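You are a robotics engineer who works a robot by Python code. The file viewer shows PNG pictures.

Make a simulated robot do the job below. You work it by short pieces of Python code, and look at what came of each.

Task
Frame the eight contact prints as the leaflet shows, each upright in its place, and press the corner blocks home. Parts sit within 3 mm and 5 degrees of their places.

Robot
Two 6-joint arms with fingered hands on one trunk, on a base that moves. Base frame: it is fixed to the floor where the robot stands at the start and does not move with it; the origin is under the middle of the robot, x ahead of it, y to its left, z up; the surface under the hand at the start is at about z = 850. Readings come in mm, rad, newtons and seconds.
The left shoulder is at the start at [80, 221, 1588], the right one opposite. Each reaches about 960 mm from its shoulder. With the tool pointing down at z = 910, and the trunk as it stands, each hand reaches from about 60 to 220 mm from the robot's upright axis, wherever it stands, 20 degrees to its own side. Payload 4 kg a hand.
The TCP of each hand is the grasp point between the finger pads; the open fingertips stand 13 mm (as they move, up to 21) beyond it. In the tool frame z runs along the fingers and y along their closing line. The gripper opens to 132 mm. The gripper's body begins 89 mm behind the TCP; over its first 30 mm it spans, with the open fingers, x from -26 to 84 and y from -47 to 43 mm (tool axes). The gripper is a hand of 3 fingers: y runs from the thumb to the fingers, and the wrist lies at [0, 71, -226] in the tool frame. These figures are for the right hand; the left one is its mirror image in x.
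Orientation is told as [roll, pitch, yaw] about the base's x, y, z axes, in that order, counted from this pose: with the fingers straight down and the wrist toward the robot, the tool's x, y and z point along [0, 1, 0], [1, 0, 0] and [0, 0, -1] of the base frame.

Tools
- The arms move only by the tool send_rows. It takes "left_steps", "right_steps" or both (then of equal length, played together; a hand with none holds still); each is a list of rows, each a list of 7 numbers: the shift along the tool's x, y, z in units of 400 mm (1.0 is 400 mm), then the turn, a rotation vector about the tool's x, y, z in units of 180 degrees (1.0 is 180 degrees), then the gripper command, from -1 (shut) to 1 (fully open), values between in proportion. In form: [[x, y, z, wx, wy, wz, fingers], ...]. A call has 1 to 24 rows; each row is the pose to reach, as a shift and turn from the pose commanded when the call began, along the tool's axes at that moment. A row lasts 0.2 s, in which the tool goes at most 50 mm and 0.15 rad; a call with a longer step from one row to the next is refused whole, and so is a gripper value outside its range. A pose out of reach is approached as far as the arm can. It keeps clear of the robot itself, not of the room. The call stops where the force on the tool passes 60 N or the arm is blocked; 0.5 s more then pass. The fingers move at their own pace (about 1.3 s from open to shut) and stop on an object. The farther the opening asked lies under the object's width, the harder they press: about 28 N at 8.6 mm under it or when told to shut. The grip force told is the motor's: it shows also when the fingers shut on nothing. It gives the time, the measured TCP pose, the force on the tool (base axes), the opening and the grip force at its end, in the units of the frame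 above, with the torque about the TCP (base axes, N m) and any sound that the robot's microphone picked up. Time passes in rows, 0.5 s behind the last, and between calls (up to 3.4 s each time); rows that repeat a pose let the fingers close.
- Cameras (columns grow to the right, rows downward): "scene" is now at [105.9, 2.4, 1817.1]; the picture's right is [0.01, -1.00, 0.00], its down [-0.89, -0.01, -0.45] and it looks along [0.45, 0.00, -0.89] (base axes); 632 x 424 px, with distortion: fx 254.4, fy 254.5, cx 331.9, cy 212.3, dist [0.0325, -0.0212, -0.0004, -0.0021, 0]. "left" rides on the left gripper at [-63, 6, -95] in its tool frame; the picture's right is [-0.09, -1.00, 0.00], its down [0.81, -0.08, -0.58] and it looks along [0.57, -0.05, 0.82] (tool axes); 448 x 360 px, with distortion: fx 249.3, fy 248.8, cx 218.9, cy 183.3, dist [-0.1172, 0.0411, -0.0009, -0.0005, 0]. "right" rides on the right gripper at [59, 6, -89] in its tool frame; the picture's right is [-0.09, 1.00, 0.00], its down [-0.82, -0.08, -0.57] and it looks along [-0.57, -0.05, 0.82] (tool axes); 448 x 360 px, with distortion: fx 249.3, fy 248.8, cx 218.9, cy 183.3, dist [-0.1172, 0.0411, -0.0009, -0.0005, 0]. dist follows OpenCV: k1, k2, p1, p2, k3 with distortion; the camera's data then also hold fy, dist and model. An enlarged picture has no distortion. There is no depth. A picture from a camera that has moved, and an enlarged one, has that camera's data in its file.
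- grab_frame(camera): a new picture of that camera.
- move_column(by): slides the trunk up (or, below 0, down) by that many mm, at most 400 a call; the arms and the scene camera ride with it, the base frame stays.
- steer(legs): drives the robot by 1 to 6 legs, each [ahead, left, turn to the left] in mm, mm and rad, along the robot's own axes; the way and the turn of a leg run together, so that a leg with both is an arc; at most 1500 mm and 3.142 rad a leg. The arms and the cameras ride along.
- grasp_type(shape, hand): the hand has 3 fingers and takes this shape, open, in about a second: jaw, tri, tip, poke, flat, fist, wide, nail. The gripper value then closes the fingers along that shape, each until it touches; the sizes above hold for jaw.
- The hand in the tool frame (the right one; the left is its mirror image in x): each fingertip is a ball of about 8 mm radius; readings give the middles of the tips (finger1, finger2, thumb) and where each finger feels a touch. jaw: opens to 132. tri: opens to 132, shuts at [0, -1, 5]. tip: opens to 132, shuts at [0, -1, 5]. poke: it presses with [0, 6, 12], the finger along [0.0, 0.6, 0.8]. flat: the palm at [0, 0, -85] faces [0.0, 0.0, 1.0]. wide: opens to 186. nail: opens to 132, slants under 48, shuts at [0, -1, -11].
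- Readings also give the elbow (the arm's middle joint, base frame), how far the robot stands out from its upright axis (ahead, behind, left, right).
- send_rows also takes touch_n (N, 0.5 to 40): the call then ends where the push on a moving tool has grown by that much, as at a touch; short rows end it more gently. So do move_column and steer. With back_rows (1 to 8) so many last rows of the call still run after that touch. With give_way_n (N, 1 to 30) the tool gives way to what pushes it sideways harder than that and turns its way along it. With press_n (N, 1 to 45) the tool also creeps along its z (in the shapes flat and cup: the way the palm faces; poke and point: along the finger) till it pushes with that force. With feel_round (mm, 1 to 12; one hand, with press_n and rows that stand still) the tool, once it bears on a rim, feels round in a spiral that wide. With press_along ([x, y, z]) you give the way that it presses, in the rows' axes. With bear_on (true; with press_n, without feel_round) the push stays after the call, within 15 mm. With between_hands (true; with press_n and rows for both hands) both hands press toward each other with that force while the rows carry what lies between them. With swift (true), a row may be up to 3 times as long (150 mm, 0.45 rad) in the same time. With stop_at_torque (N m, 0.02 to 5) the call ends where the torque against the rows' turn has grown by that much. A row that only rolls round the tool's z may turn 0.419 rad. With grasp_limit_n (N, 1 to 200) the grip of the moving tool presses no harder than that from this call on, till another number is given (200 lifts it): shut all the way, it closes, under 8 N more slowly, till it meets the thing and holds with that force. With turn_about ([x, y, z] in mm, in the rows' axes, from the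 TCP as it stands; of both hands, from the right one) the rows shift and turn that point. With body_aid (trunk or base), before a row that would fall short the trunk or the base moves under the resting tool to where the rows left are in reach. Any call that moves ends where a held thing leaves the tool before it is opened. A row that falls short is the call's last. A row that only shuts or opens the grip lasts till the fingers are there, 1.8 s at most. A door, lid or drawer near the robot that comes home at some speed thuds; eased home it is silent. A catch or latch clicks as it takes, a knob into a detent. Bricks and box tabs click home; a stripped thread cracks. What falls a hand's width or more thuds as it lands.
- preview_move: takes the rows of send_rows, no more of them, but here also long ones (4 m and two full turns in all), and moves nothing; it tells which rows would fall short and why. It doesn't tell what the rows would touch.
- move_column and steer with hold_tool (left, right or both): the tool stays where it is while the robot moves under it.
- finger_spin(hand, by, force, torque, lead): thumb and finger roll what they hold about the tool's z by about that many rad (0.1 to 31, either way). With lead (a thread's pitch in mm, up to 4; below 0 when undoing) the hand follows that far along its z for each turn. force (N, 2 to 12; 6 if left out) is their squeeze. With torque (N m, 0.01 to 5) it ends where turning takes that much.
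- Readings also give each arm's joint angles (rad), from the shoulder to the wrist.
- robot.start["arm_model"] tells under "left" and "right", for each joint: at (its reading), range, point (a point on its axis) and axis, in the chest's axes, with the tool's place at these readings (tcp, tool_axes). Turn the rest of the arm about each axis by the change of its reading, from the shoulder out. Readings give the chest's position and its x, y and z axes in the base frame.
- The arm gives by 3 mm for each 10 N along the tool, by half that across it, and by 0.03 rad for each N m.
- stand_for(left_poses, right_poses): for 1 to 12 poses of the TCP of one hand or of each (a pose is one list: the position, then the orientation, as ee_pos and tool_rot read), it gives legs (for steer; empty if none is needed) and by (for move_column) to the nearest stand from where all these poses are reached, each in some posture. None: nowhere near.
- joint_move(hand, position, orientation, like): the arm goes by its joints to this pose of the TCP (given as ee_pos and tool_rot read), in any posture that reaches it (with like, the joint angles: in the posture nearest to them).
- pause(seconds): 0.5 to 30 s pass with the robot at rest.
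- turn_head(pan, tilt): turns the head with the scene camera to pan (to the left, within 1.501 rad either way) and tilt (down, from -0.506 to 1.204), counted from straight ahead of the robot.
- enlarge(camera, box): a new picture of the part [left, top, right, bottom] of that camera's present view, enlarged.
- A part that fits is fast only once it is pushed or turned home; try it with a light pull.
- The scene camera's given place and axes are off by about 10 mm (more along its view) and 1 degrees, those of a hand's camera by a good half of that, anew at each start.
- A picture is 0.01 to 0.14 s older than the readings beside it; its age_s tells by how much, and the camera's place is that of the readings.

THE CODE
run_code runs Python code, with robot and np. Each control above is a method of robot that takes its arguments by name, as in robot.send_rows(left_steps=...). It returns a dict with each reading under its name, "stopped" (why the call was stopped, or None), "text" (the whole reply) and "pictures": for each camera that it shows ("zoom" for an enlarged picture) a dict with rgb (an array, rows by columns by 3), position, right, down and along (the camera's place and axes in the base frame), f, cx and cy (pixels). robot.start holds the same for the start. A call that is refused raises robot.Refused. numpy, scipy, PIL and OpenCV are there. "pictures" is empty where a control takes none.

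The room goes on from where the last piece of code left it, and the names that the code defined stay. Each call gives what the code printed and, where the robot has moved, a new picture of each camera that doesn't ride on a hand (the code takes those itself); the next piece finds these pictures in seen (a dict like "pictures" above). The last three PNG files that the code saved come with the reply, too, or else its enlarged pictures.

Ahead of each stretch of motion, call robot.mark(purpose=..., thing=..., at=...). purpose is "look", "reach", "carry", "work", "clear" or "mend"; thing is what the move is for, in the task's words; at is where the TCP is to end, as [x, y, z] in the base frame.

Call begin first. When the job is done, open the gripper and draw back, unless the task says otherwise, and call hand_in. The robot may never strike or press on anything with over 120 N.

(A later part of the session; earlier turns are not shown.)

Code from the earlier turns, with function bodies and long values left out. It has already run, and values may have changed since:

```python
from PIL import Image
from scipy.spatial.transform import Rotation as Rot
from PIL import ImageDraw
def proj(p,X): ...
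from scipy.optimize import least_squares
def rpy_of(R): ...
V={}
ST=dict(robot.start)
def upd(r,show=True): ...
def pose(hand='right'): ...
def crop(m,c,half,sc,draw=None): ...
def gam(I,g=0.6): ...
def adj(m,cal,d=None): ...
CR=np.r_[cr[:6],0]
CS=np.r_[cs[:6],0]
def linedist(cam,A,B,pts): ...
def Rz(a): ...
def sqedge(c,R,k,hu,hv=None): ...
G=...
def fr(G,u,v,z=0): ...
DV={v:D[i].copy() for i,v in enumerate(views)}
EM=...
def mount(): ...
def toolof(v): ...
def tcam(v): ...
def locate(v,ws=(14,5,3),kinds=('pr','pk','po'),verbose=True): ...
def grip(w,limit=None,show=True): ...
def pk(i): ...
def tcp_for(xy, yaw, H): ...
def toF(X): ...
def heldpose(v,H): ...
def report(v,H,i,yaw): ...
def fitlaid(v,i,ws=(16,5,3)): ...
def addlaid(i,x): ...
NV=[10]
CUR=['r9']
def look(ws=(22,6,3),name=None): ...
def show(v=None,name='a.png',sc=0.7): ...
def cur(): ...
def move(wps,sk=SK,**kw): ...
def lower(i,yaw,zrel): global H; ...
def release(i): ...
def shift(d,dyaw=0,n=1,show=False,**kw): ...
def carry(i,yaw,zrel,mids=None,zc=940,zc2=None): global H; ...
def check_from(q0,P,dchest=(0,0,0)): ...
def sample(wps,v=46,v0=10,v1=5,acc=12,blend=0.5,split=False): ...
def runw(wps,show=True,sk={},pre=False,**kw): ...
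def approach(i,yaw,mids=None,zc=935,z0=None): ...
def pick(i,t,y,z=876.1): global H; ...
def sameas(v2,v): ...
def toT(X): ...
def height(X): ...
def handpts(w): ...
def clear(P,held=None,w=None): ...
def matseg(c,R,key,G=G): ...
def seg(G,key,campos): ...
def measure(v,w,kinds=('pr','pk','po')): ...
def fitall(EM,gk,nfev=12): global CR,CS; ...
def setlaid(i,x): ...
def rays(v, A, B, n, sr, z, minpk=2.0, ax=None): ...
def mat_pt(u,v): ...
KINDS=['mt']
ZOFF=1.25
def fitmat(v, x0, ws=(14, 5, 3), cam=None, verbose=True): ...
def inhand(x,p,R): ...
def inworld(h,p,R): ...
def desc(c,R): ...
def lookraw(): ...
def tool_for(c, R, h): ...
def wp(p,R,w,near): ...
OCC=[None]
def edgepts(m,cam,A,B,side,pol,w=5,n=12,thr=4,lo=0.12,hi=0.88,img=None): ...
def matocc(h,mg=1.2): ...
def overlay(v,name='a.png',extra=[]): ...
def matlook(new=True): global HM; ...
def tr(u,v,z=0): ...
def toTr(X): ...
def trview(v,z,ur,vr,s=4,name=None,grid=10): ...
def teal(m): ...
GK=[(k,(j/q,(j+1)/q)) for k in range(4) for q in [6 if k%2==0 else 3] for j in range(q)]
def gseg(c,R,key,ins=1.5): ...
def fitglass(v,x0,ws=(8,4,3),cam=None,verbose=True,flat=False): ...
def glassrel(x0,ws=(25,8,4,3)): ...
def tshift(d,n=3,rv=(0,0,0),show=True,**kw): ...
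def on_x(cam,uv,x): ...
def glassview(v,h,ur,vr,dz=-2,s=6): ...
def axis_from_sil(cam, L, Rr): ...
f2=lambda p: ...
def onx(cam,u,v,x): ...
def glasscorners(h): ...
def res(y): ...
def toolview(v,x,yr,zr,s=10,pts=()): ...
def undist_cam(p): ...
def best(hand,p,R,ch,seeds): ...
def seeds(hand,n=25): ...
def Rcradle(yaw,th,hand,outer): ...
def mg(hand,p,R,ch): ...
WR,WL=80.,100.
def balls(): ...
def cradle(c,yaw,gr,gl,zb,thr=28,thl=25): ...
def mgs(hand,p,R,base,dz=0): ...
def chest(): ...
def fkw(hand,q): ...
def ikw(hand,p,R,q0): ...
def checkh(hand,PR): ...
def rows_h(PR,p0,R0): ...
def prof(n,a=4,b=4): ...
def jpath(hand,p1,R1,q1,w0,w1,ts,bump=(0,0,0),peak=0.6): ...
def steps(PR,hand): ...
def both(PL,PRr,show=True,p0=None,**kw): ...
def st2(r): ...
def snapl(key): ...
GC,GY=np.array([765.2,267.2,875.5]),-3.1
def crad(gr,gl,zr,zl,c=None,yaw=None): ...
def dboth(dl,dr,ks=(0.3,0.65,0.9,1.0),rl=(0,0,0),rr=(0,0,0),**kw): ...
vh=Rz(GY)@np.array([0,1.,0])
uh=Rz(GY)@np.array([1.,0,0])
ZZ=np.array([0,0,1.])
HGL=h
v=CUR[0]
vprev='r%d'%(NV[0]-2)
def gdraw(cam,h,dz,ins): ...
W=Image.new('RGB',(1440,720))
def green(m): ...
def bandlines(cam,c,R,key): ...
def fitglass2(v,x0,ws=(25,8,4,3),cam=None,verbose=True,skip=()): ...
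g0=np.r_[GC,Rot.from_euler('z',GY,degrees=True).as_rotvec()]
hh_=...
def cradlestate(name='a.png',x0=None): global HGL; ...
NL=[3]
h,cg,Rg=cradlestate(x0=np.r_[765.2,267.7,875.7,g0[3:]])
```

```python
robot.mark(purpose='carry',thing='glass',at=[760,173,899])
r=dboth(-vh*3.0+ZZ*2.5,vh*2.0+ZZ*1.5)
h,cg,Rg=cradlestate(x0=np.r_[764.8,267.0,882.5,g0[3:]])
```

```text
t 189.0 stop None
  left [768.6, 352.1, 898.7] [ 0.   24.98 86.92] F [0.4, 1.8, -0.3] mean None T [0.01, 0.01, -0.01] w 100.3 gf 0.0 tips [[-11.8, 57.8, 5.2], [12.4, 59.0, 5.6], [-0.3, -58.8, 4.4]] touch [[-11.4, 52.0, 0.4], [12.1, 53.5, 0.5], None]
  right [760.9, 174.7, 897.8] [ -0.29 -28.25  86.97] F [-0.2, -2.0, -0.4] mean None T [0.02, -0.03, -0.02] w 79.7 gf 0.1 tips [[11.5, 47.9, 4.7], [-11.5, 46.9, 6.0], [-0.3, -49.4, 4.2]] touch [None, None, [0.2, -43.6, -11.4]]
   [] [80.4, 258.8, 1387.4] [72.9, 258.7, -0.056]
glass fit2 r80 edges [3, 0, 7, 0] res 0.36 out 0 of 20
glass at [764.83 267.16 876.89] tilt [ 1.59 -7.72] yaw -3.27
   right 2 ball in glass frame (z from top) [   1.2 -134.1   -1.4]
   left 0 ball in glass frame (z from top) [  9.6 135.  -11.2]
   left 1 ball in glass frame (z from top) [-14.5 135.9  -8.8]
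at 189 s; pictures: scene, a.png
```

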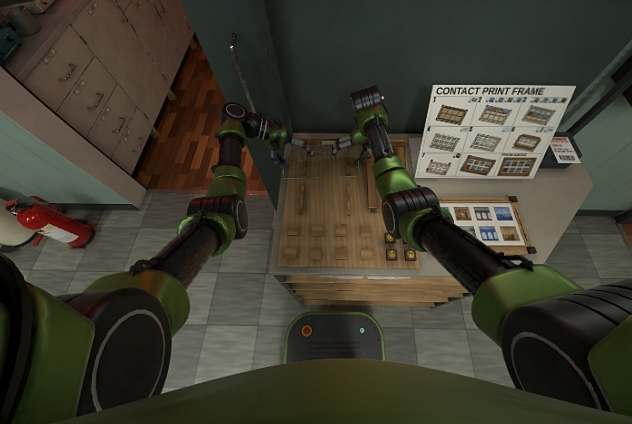

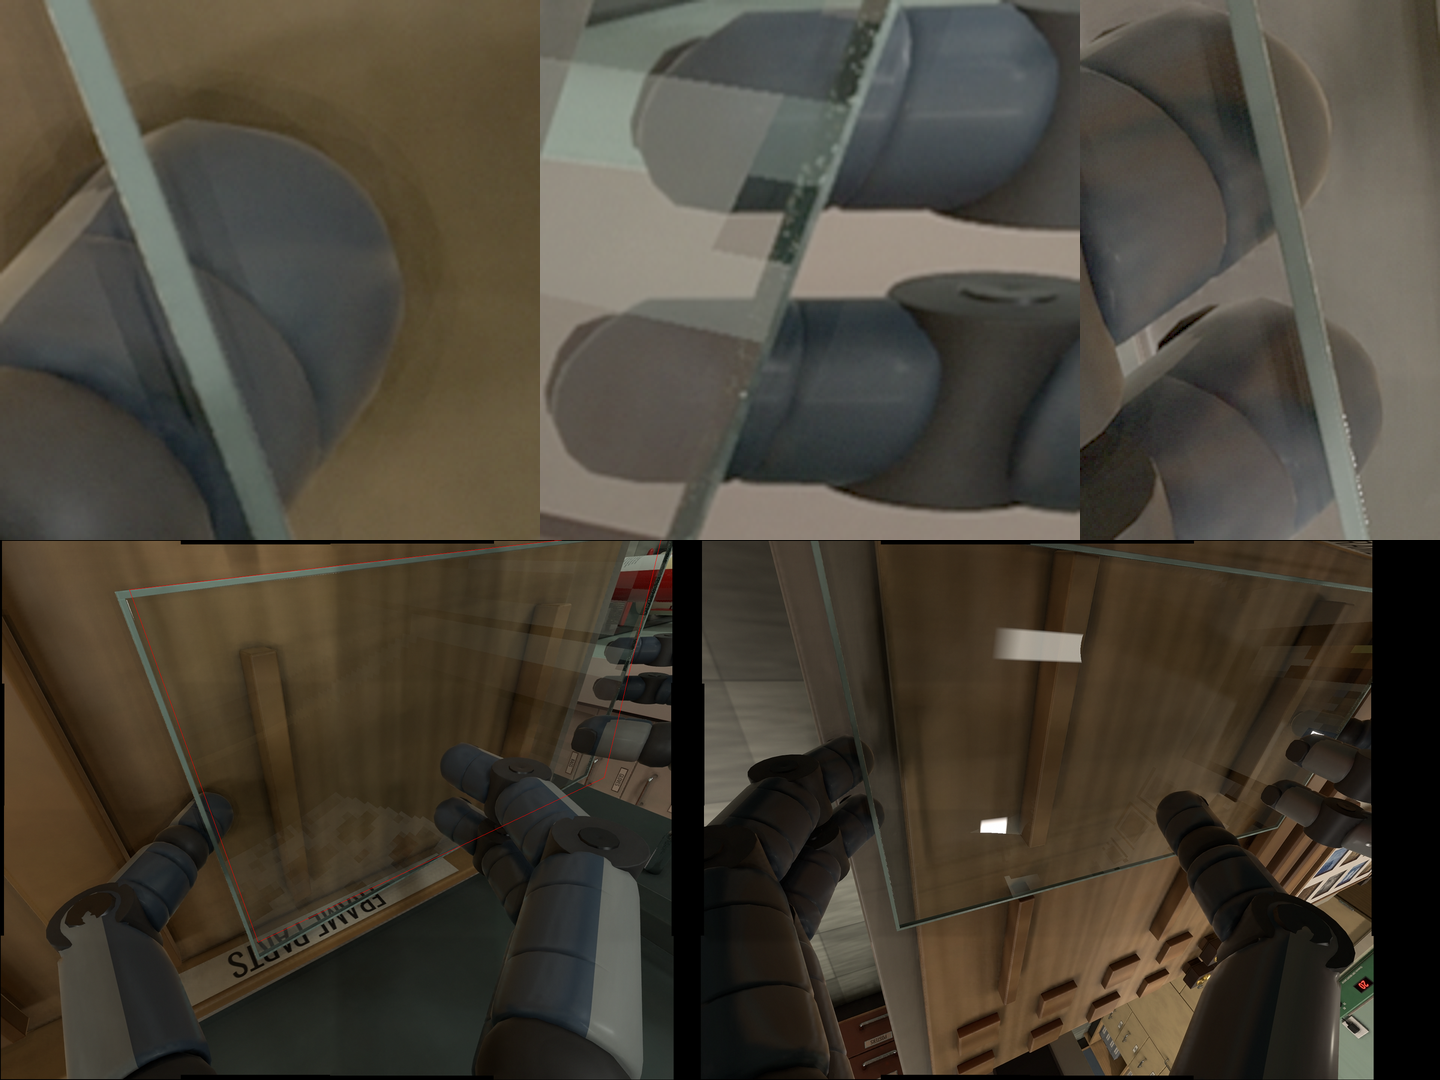

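```python
p,R=toolof(CUR[0])
x0=np.r_[764.8,266.0,885,Rot.from_euler('xyz',[-2.8,0,-3.1],degrees=True).as_rotvec()]
h0=fitglass2(CUR[0],inhand(x0,p,R)); print(desc(*inworld(h0,p,R)),h0); HGL=h0
r=upd(robot.pause(seconds=2.0),False); st2(r)
h,cg,Rg=cradlestate(); print(h)
```

```text
glass fit2 r80 edges [6, 1, 7, 6] res 0.23 out 0 of 40
at [765.45 263.22 884.95] tilt [-2.33 -0.8 ] yaw -3.02 [ 1.28 71.85 55.07 -0.01 -3.04 -0.83]
t 191.1 stop None
  left [768.6, 352.1, 898.7] [ 0.   24.98 86.92] F [0.3, 1.2, -0.8] mean [0.16, 1.9, -0.74] T [0.02, 0.01, 0.04] w 99.8 gf 0.0 tips [[-11.8, 57.8, 5.2], [11.3, 57.6, 5.0], [-0.3, -58.8, 4.4]] touch [[-12.0, 52.1, 0.7], [10.6, 52.3, 0.2], None]
  right [761.2, 174.6, 897.9] [ -0.29 -28.25  86.97] F [-0.8, -2.0, -0.2] mean [-0.09, -1.77, -0.39] T [-0.01, -0.03, 0.02] w 80.0 gf 0.0 tips [[11.5, 47.9, 4.7], [-11.5, 46.9, 6.0], [-0.3, -49.4, 4.2]] touch [None, None, [0.0, -43.9, -11.4]]
   [] [80.4, 258.8, 1387.4] [72.9, 258.7, -0.056]
glass fit2 r81 edges [6, 2, 6, 6] res 0.37 out 0 of 40
glass at [765.46 262.83 886.53] tilt [-2.07  2.02] yaw -3.06
   right 2 ball in glass frame (z from top) [   1.3 -129.3  -19.1]
   left 0 ball in glass frame (z from top) [ 10.7 140.  -10.3]
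   left 1 ball in glass frame (z from top) [-12.4 139.9 -10.8]
[ 1.27 72.34 53.54  0.01 -2.99 -0.81]
at 191 s; pictures: scene, a.png
```

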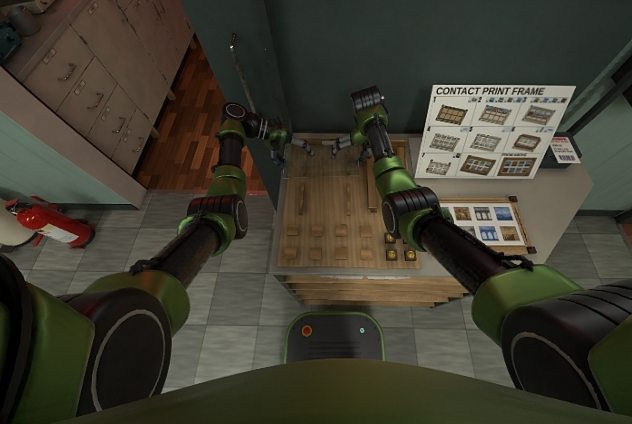

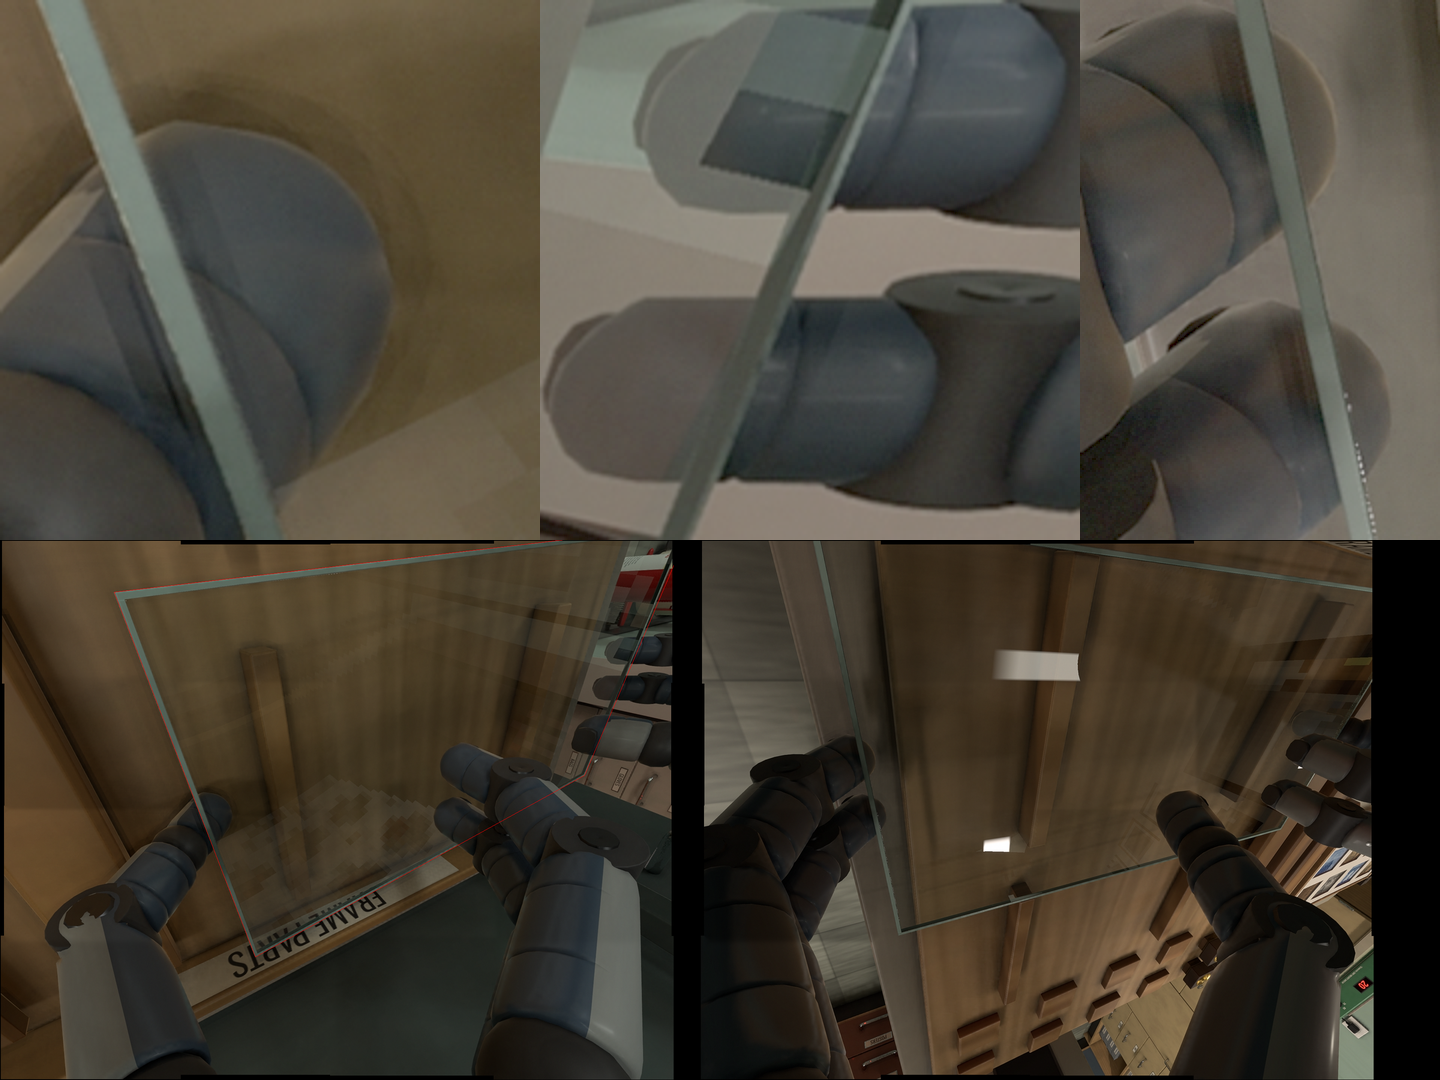

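```python
pl0,Rl0=pose('left'); bl=np.array([0,58,5.]); B0=pl0+Rl0@bl
ks=prof(8,3,3); PL=[]
for k in ks:
    Rk=Rot.from_rotvec(-uh*np.radians(9)*k).as_matrix()@Rl0; PL.append((B0+(ZZ*12-vh*2.4)*k-Rk@bl,Rk,WL))
print(np.degrees(rpy_of(PL[-1][1])),checkh('left',PL))
r=upd(robot.send_rows(left_steps=rows_h(PL,pl0,Rl0)),False); st2(r)
h,cg,Rg=cradlestate(x0=np.r_[765.4,262.5,893,Rot.from_euler('xyz',[0.3,1,-3.1],degrees=True).as_rotvec()])
```

```text
[ 0.   33.98 86.92] (array([0.35, 0.34, 0.33, 0.33, 0.32, 0.31, 0.31, 0.3 ]), array([ 0.17,  0.72,  0.  ,  0.77,  1.28, -1.7 ,  1.45]))
t 193.5 stop None
  left [768.6, 353.9, 920.1] [ 0.23 33.69 87.09] F [0.7, 0.9, 0.0] mean None T [0.02, 0.01, -0.03] w 100.8 gf 0.0 tips [[-12.0, 58.9, 6.5], [11.3, 57.6, 5.0], [-0.3, -58.8, 4.4]] touch [[-12.5, 53.3, -1.5], [10.7, 53.0, -1.9], None]
  right [761.2, 174.7, 897.9] [ -0.29 -28.25  86.97] F [-0.2, -0.5, -1.2] mean None T [0.01, 0.02, 0.01] w 80.0 gf 0.0 tips [[11.5, 47.9, 4.7], [-11.5, 46.9, 6.0], [-0.3, -49.4, 4.2]] touch [None, None, [-0.1, -45.0, -11.0]]
   [] [80.4, 258.8, 1387.4] [72.9, 258.7, -0.056]
glass fit2 r82 edges [6, 3, 6, 6] res 0.54 out 2 of 42
glass at [765.43 263.05 894.99] tilt [1.05 2.18] yaw -2.97
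   right 2 ball in glass frame (z from top) [   1.5 -130.4  -20.5]
   left 0 ball in glass frame (z from top) [ 10.8 136.  -13.9]
   left 1 ball in glass frame (z from top) [-12.5 135.8 -12.7]
at 194 s; pictures: scene, a.png
```

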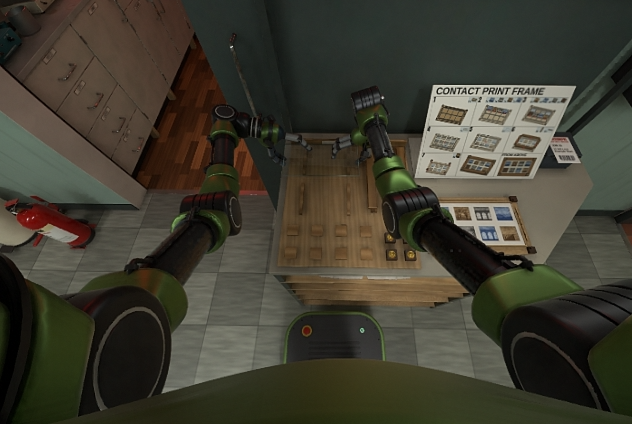

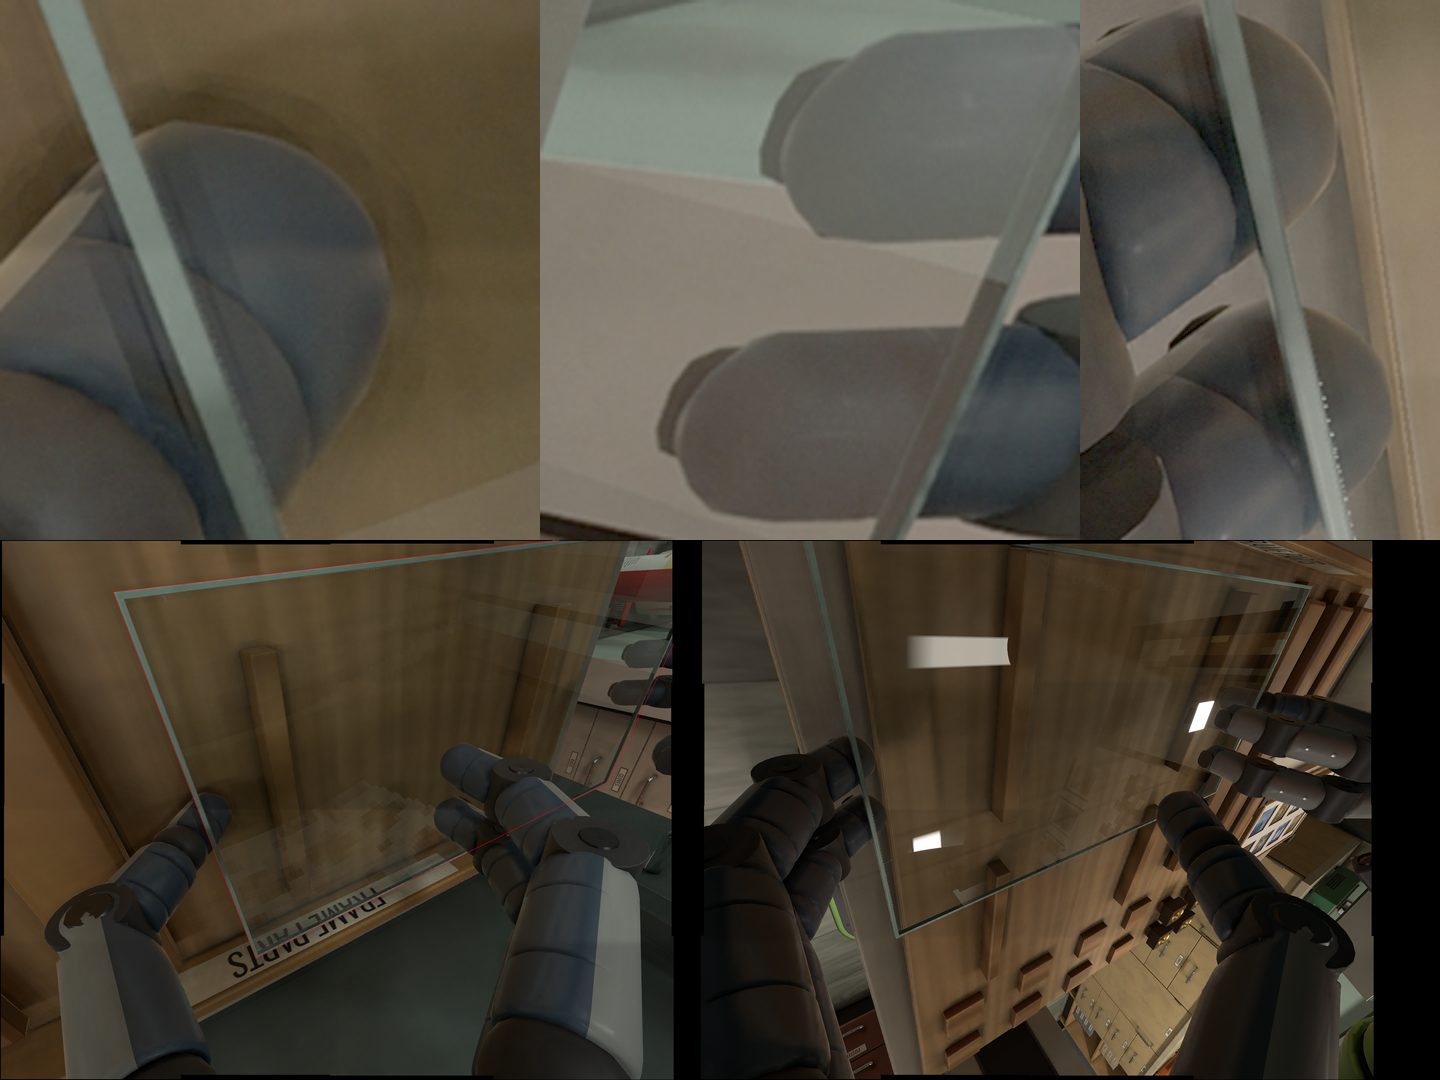

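```python
robot.mark(purpose='carry',thing='glass',at=[484,-308,933])
r=upd(robot.move_column(by=35),False); st2(r)
assert r.get('right_touch') and r['right_touch'][2] is not None
r=upd(robot.steer(legs=[[-170,-120,0.0],[-80,-369,float(np.radians(-0.7))]]),False); st2(r)
h,cg,Rg=cradlestate(); print(h)
```

```text
t 194.8 stop None
  left [770.1, 352.5, 954.7] [ 0.23 33.69 87.09] F [-0.5, 0.7, -0.8] mean None T [0.0, -0.01, 0.02] w 100.4 gf 0.0 tips [[-11.8, 58.0, 5.1], [11.3, 57.6, 5.0], [-0.3, -58.8, 4.4]] touch [[-11.8, 53.0, -2.0], [11.1, 51.9, -3.0], None]
  right [762.9, 174.7, 932.5] [ -0.29 -28.25  86.97] F [0.0, -0.6, -1.5] mean None T [0.01, 0.02, 0.0] w 79.9 gf 0.0 tips [[11.5, 47.9, 4.7], [-11.5, 46.9, 6.0], [-0.3, -49.4, 4.2]] touch [None, None, [0.0, -44.2, -11.5]]
   [] [80.5, 259.6, 1421.4] [73.0, 258.7, -0.056]
t 215.8 stop None
  left [491.9, -125.2, 953.0] [-0.11 33.92 86.17] F [-0.2, 0.8, -0.2] mean None T [-0.02, 0.03, 0.0] w 99.3 gf 0.0 tips [[-11.8, 58.0, 5.1], [11.3, 57.6, 5.0], [-0.3, -58.8, 4.4]] touch [[-12.3, 52.2, -3.0], None, None]
  right [482.8, -304.0, 932.4] [ -0.34 -28.36  86.4 ] F [1.1, 0.1, -1.3] mean None T [0.05, -0.04, 0.0] w 80.7 gf 0.1 tips [[11.5, 47.9, 4.7], [-11.5, 46.9, 6.0], [-0.3, -49.4, 4.2]] touch [None, None, [0.0, -43.7, -9.7]]
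   [] [-195.4, -212.1, 1421.8] [-202.5, -214.0, -0.07]
glass fit2 r83 edges [8, 3, 6, 6] res 0.53 out 3 of 46
glass at [ 488.08 -214.59  928.65] tilt [1.27 1.69] yaw -3.76
   right 2 ball in glass frame (z from top) [   1.7 -131.5  -19.2]
   left 0 ball in glass frame (z from top) [ 10.1 134.5 -13.7]
   left 1 ball in glass frame (z from top) [-13.  134.2 -14.1]
[ 1.03 77.   46.31  0.01 -3.02 -0.73]
at 216 s; pictures: scene, a.png
```

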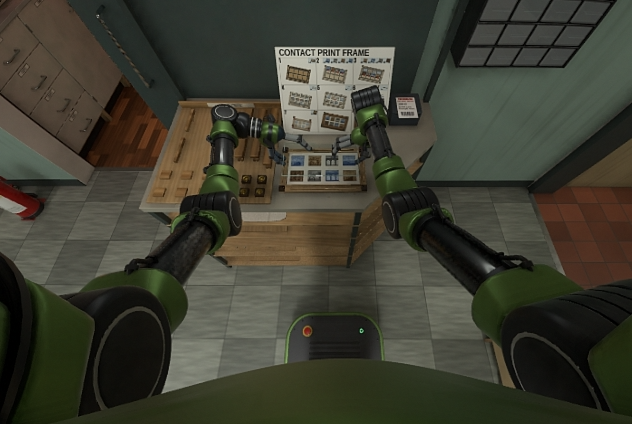

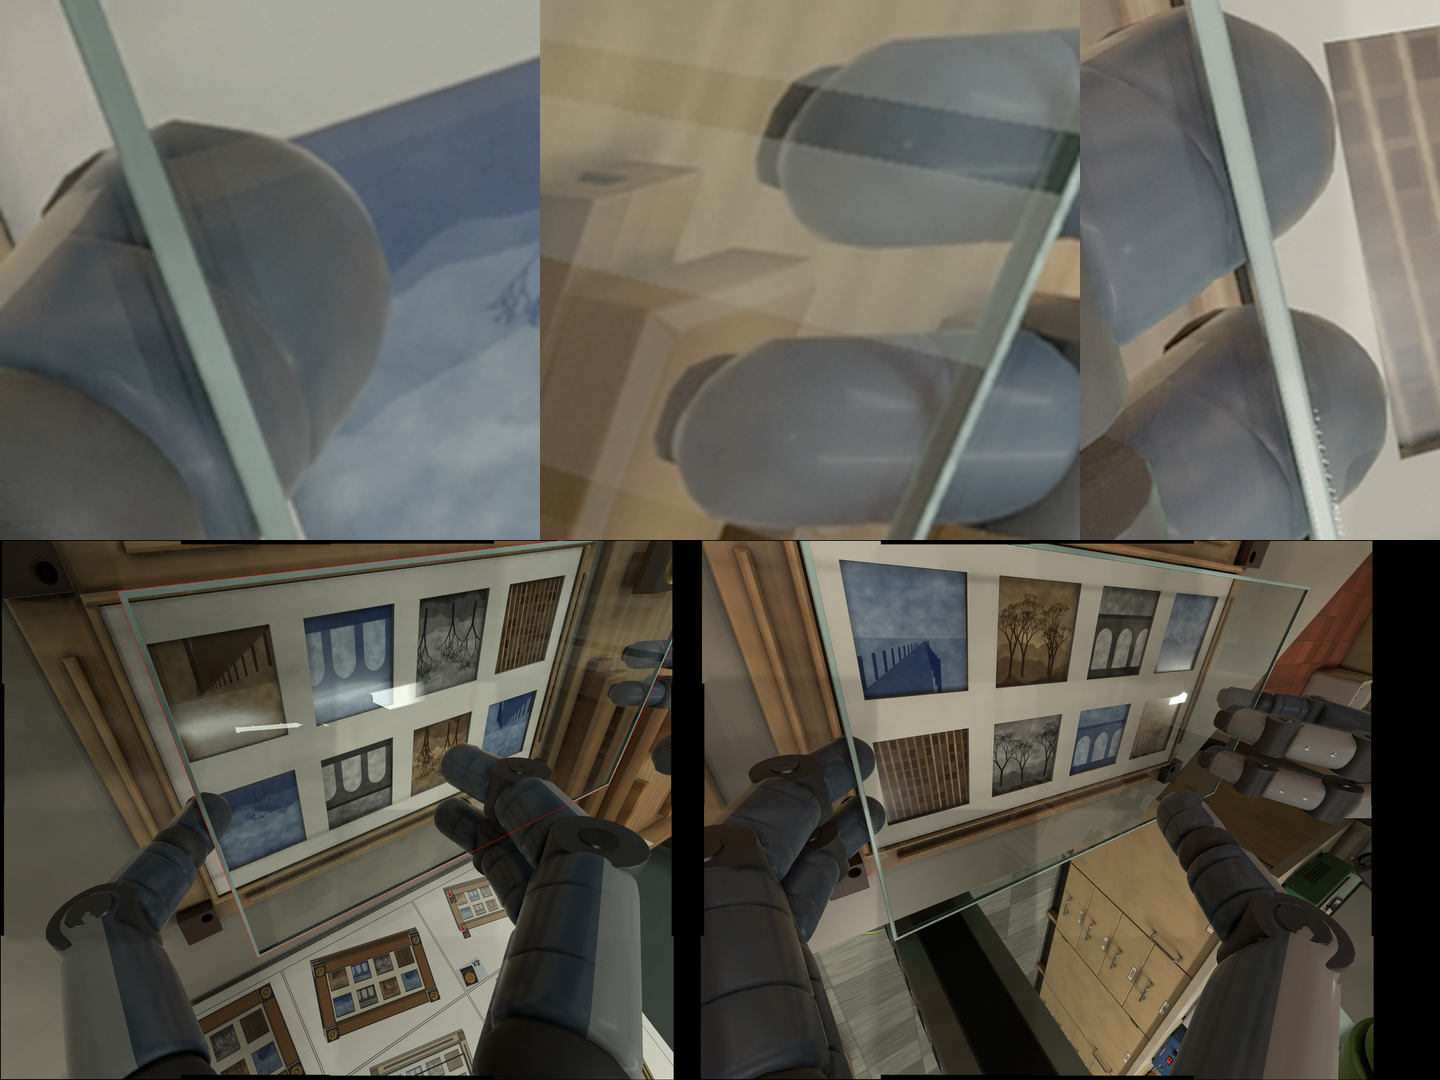

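```python
print(KINDS,OCC)
OCC[0]=None
v=CUR[0]
pT,RT=locate(v,ws=(30,14,6,3),kinds=KINDS)
cg,Rg=inworld(HGL,pT,RT); print('glass (model)',desc(cg,Rg),'frame coords',np.round(toF(cg),2))
overlay(v,'a.png'); Image.open('a.png').resize((1348,1080)).save('a.png')
print({k:G[k] for k in G if not k.startswith('p') or len(k)<4})
```

```text
['mt'] [None]
located r83 edges 27 res 0.18 out 1 D [0.94 0.49 0.85] [-0.01  0.    0.08] | tool [ 483.88 -303.63  933.78] [ -0.27 -28.28  86.31] read [ 482.8 -304.   932.4]
glass (model) at [ 488.84 -214.01  929.47] tilt [1.26 1.69] yaw -3.69 frame coords [ -3.86   6.22 929.47]
{'fx': np.float64(492.26880017423946), 'fy': np.float64(-220.47356944706868), 'fth': np.float64(-3.8675926885365275), 'zf': np.float64(863.2980031514691), 'pu': np.float64(69.97874672780064), 'pv': np.float64(65.9883696359796), 'ps': np.float64(28.994504717021425), 'hw': np.float64(1.6587138120546276), 'zp': np.float64(872.323267633268), 'U': np.float64(99.85640597358247), 'Vv': np.float64(160.76044922259848), 'zt': np.float64(873.0185585671073), 'pin': np.float64(26.55121397117015), 'x1': np.float64(500.78777545183567), 'y1': np.float64(289.3006218196227), 'a1': np.float64(-4.9061939740195655), 'x2': np.float64(418.40015790216484), 'y2': np.float64(218.08629088167817), 'a2': np.float64(-4.900540523744973), 'x3': np.float64(487.56400860498144), 'y3': np.float64(133.9238074588447), 'a3': np.float64(-4.937853722266866), 'x4': np.float64(431.6718077430358), 'y4': np.float64(373.470160925338), 'a4': np.float64(-4.902390775753809), 'x5': np.float64(411.84881278966486), 'y5': np.float64(140.3794022574505), 'a5': np.float64(-4.8423374217765796), 'x6': np.float64(494.14524268851994), 'y6': np.float64(211.6294275513093), 'a6': np.float64(-4.8893004591932625), 'x7': np.float64(425.09059217751775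), 'y7': np.float64(295.7945690976303), 'a7': np.float64(-4.939660788287205), 'x8': np.float64(507.412423293667), 'y8': np.float64(367.0469598356236), 'a8': np.float64(-4.958945220737728), 'lx1': np.float64(533.4524473671455), 'ly1': np.float64(-123.65364706418455), 'la1': np.float64(-4.6339877381133965), 'lx2': np.float64(529.6628691533415), 'ly2': np.float64(-189.764910142125), 'la2': np.float64(-3.933819190458813), 'lx3': np.float64(523.9622336815478), 'ly3': np.float64(-255.24209089519678), 'la3': np.float64(-3.9449401032815654), 'lx4': np.float64(520.5055164879311), 'ly4': np.float64(-321.94678901606596), 'la4': np.float64(-4.014123168698839), 'lx6': np.float64(459.34275845277375), 'ly6': np.float64(-185.3074485640466), 'la6': np.float64(-3.842644125124538), 'lx8': np.float64(450.1292831234763), 'ly8': np.float64(-316.0004681957881), 'la8': np.float64(-3.7163319808903443), 'lx5': np.float64(464.0020078225377), 'ly5': np.float64(-119.1116376814086), 'la5': np.float64(-3.505337315421668), 'lx7': np.float64(455.0476812121792), 'ly7': np.float64(-250.78274345458598), 'la7': np.float64(-3.380425069109221), 'zl': np.float64(868.2521620110888), 'mx': np.float64(491.63661389813194), 'my': np.float64(-221.06585850383112), 'ma': np.float64(-3.8186514286891633), 'mz': np.float64(870.1874862828954), 'mu': np.float64(73.55461129370259), 'mv': np.float64(134.5270626593956), 'mw': np.float64(24.954727137496832)}
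at 216 s; pictures: a.png
```

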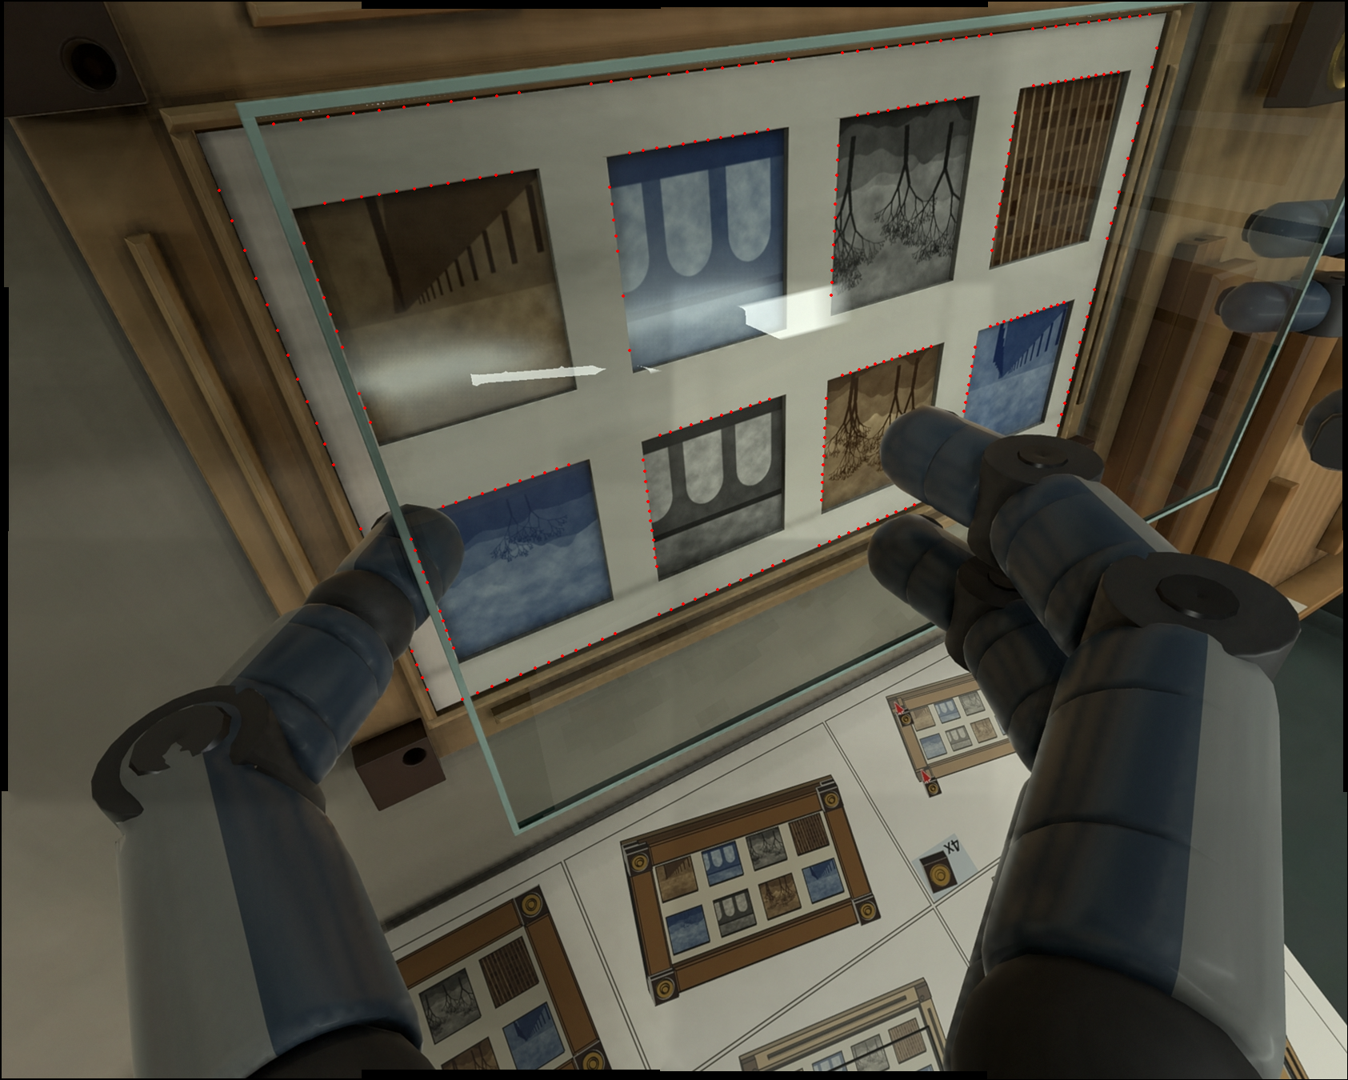

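```python
uf=Rz(G['fth'])@np.array([1.,0,0]); vf=Rz(G['fth'])@np.array([0,1.,0])
pl0,Rl0=pose('left'); pr0,Rr0=pose('right'); B0=pl0+Rl0@bl
k1=np.r_[prof(7,3,3),1,1,1]; k2=np.r_[0,0,0,0,0.05,0.2,0.4,0.65,0.88,1]; PL=[];PRr=[]
for a,b in zip(k1,k2):
    Rk=Rot.from_rotvec(-vf*np.radians(1.7)*a).as_matrix()@Rl0
    PL.append((B0+(uf*4.2-vf*3.7-ZZ*31)*a-Rk@bl,Rk,WL)); PRr.append((pr0+(uf*3.0-vf*3.7-ZZ*21)*a-vf*5*b,Rr0,WR))
print(checkh('left',PL)[0].min(),checkh('right',PRr)[0].min())
robot.mark(purpose='carry',thing='glass',at=[float(a) for a in np.round(PRr[-1][0])])
r=both(PL,PRr)
def glassframe():
    pT,RT=locate(CUR[0],ws=(20,8,3),kinds=KINDS); cg,Rg=inworld(HGL,pT,RT); print('glass (model)',desc(cg,Rg),'frame coords',np.round(toF(cg),2))
    C=[toF(cg+Rg@[a*73.55,b*134.53,-2]) for a,b in[(-1,-1),(1,-1),(-1,1),(1,1)]]; print(' bottom corners',np.round(C,1).tolist())
    off=pT-pose()[0]
    print(' thumb ball',np.round(toF(pT+RT@(np.array([-0.3,-49.4,4.2])-[0,0,ZOFF])),1),'left balls',[np.round(toF(pose('left')[0]+off+pose('left')[1]@np.array(ST['left_fingertips'][i])),1).tolist() for i in(0,1)])
    return cg,Rg
x0=np.r_[fr(G,0,2.5,898.5)-[0.9,0.5,0.8],Rot.from_euler('xyz',[1.2,0,-3.9],degrees=True).as_rotvec()]
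h,_,_=cradlestate(x0=x0); cg,Rg=glassframe()
```

```text
0.31 0.3
t 218.9 stop None
  left [494.7, -128.9, 924.0] [-1.83 33.92 85.2 ] F [-0.3, 0.1, -0.1] mean None T [-0.03, -0.02, 0.03] w 99.3 gf 0.0 tips [[-12.1, 58.9, 5.1], [11.3, 57.6, 5.0], [-0.3, -58.8, 4.4]] touch None
  right [485.3, -312.3, 911.8] [ -0.34 -28.36  86.4 ] F [-0.3, -1.3, -1.4] mean None T [0.0, 0.0, -0.01] w 80.7 gf 0.1 tips [[11.5, 47.9, 4.7], [-11.5, 46.9, 6.0], [0.0, -49.4, 4.1]] touch [None, None, [-0.6, -42.0, -2.2]]
   [] [-195.8, -212.0, 1421.6] [-202.5, -213.9, -0.07]
glass fit2 r84 edges [8, 2, 6, 6] res 0.68 out 0 of 44
glass at [ 491.64 -218.62  898.65] tilt [0.62 0.74] yaw -3.77
   right 2 ball in glass frame (z from top) [   0.1 -135.5  -11.2]
   left 0 ball in glass frame (z from top) [ 10.4 135.6 -11.5]
   left 1 ball in glass frame (z from top) [-13.  134.6 -11.6]
located r84 edges 23 res 0.17 out 6 D [ 0.22  0.65 -0.19] [0.02 0.03 0.02] | tool [ 486.32 -312.97  912.43] [ -0.31 -28.34  86.35] read [ 485.3 -312.3  911.8]
glass (model) at [ 491.75 -217.91  898.46] tilt [0.64 0.77] yaw -3.75 frame coords [ -0.69   2.53 898.46]
 bottom corners [[-74.0, -132.1, 896.0], [73.1, -131.8, 894.0], [-74.5, 136.9, 898.9], [72.6, 137.2, 897.0]]
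 thumb ball [   0.8 -134.8  886.4] left balls [[10.3, 137.0, 887.9], [-13.1, 135.9, 888.0]]
at 219 s; pictures: scene, a.png
```

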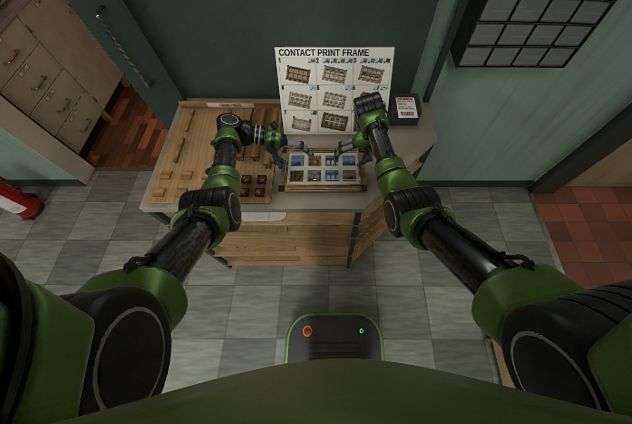

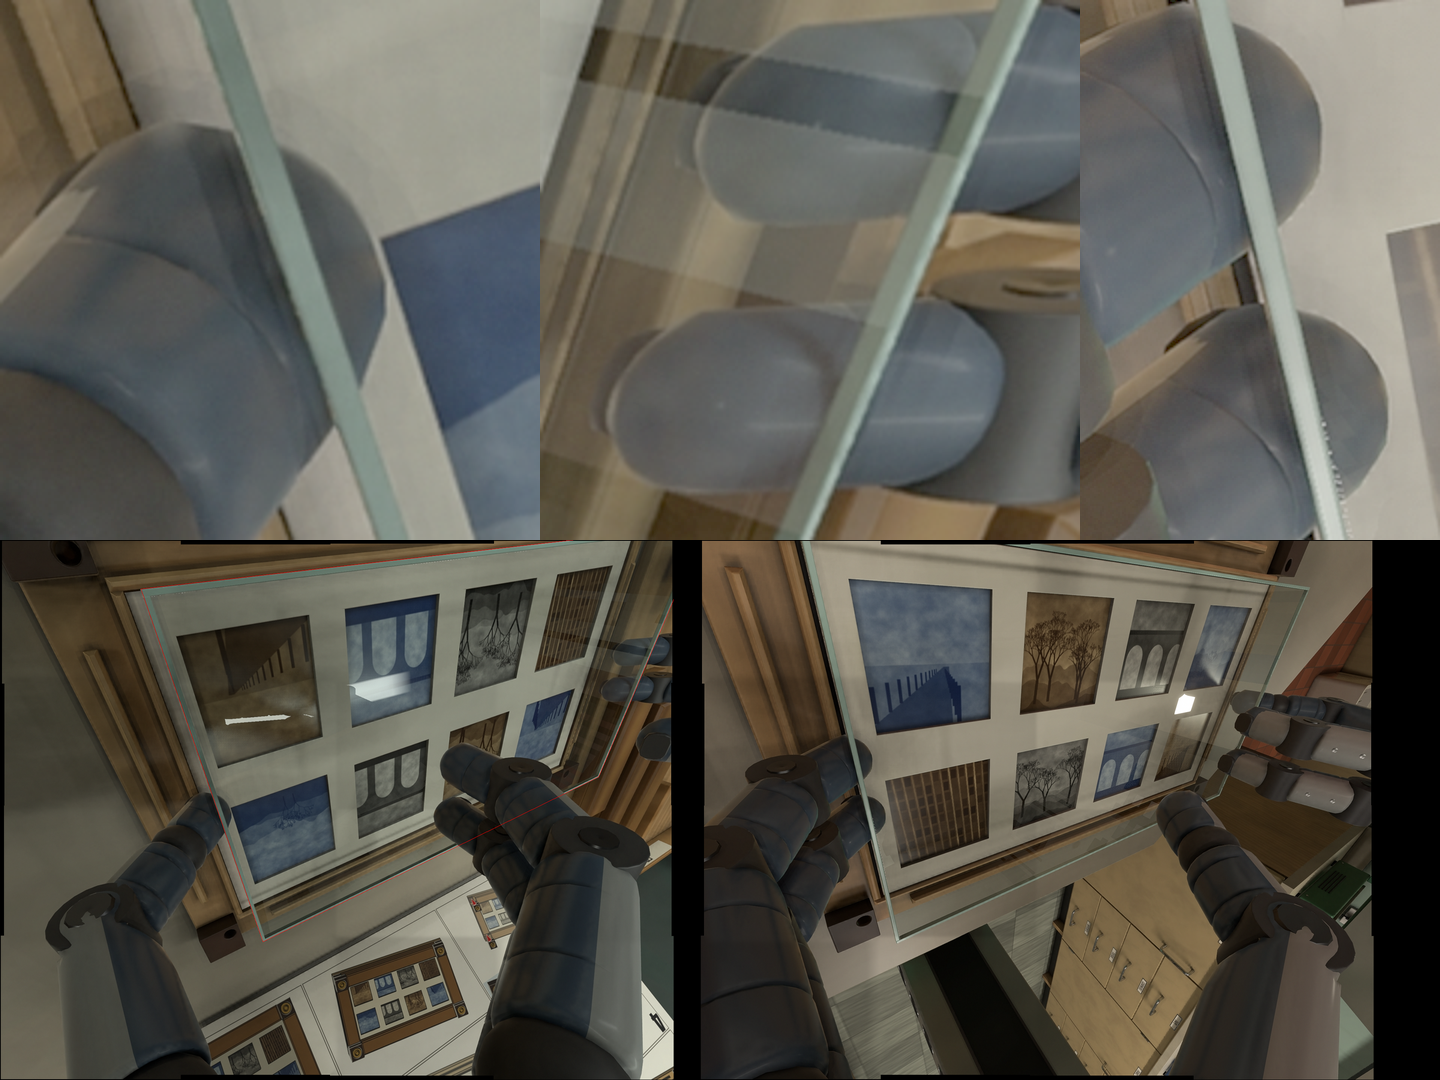

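```python
CL=np.zeros(6)
def camof(v): return adj(V[v],CR if v[0]=='r' else (CL if v[0]=='l' else CS),DV.get(v))
def locate_free(v,ws=(40,20,8,3),kinds=('mt',),d0=None,pri=(8,0.02)):
    DV[v]=np.zeros(6) if d0 is None else np.array(d0,float); cal=CL if v[0]=='l' else (CR if v[0]=='r' else CS)
    for w in ws:
        em=measure(v,w,kinds); cp=camof(v)['position']; segs=[seg(G,k,cp)[:2] for k,_ in em]
        def res(d,raw=False):
            cam=adj(V[v],cal,d); rr=np.concatenate([linedist(cam,A,B,np.array([p[:len(p)//2].mean(0),p[len(p)//2:].mean(0)])) for (A,B),(k,p) in zip(segs,em)])
            if raw: return rr
            o=rr/max(0.4,w/5); return np.r_[np.sign(o)*np.sqrt(2*np.log1p(o**2/2)),d/np.r_[[pri[0]]*3,[pri[1]]*3]]
        DV[v]=least_squares(res,DV[v],x_scale='jac').x
    rr=res(DV[v],True); EM[v]=em; print('located',v,len(em),'res',round(1.48*np.median(abs(rr)),2),'out',int((abs(rr)>1.5).sum()),DV[v][:3],np.degrees(DV[v][3:]))
kl='l%d'%(NL[0]-1)
locate_free(kl,d0=[2.5,-2,4.5,0,0,0])
x=np.r_[cg,Rot.from_matrix(Rg).as_rotvec()]
xl=fitglass2(kl,x,ws=(14,8,4,3),cam=camof(kl)); print('left cam:',desc(xl[:3],Rot.from_rotvec(xl[3:]).as_matrix()),np.round(toF(xl[:3]),2))
xr=fitglass2(CUR[0],xl,ws=(8,4,3),cam=camof(CUR[0])); print('right cam:',desc(xr[:3],Rot.from_rotvec(xr[3:]).as_matrix()),np.round(toF(xr[:3]),2))
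W=Image.new('RGB',(1440,960))
for j,(vv,xx) in enumerate([(CUR[0],xr),(kl,xl)]):
    cam=camof(vv); dr=[(gdraw(cam,xx,0,0),(255,0,0)),(gdraw(cam,xx,0,1.5),(255,255,0))]; C=gdraw(cam,xx,0,0)[:4]
    for i in range(4):
        if -40<C[i,0]<1725 and -40<C[i,1]<1390: W.paste(gam(crop(V[vv],C[i],(45,60),4,dr)),(i*360,j*480))
W.save('a.png')
```

```text
located l8 24 res 0.18 out 0 [ 4.11 -3.06  4.08] [-0.33  0.52 -0.27]
glass fit2 l8 edges [9, 5, 7, 4] res 0.6 out 8 of 50
left cam: at [ 491.58 -217.92  899.71] tilt [1.06 0.79] yaw -3.71 [ -0.86   2.51 899.71]
glass fit2 r84 edges [8, 1, 6, 6] res 0.57 out 0 of 42
right cam: at [ 491.74 -217.92  898.75] tilt [0.67 0.96] yaw -3.74 [ -0.69   2.51 898.75]
at 219 s; pictures: a.png
```

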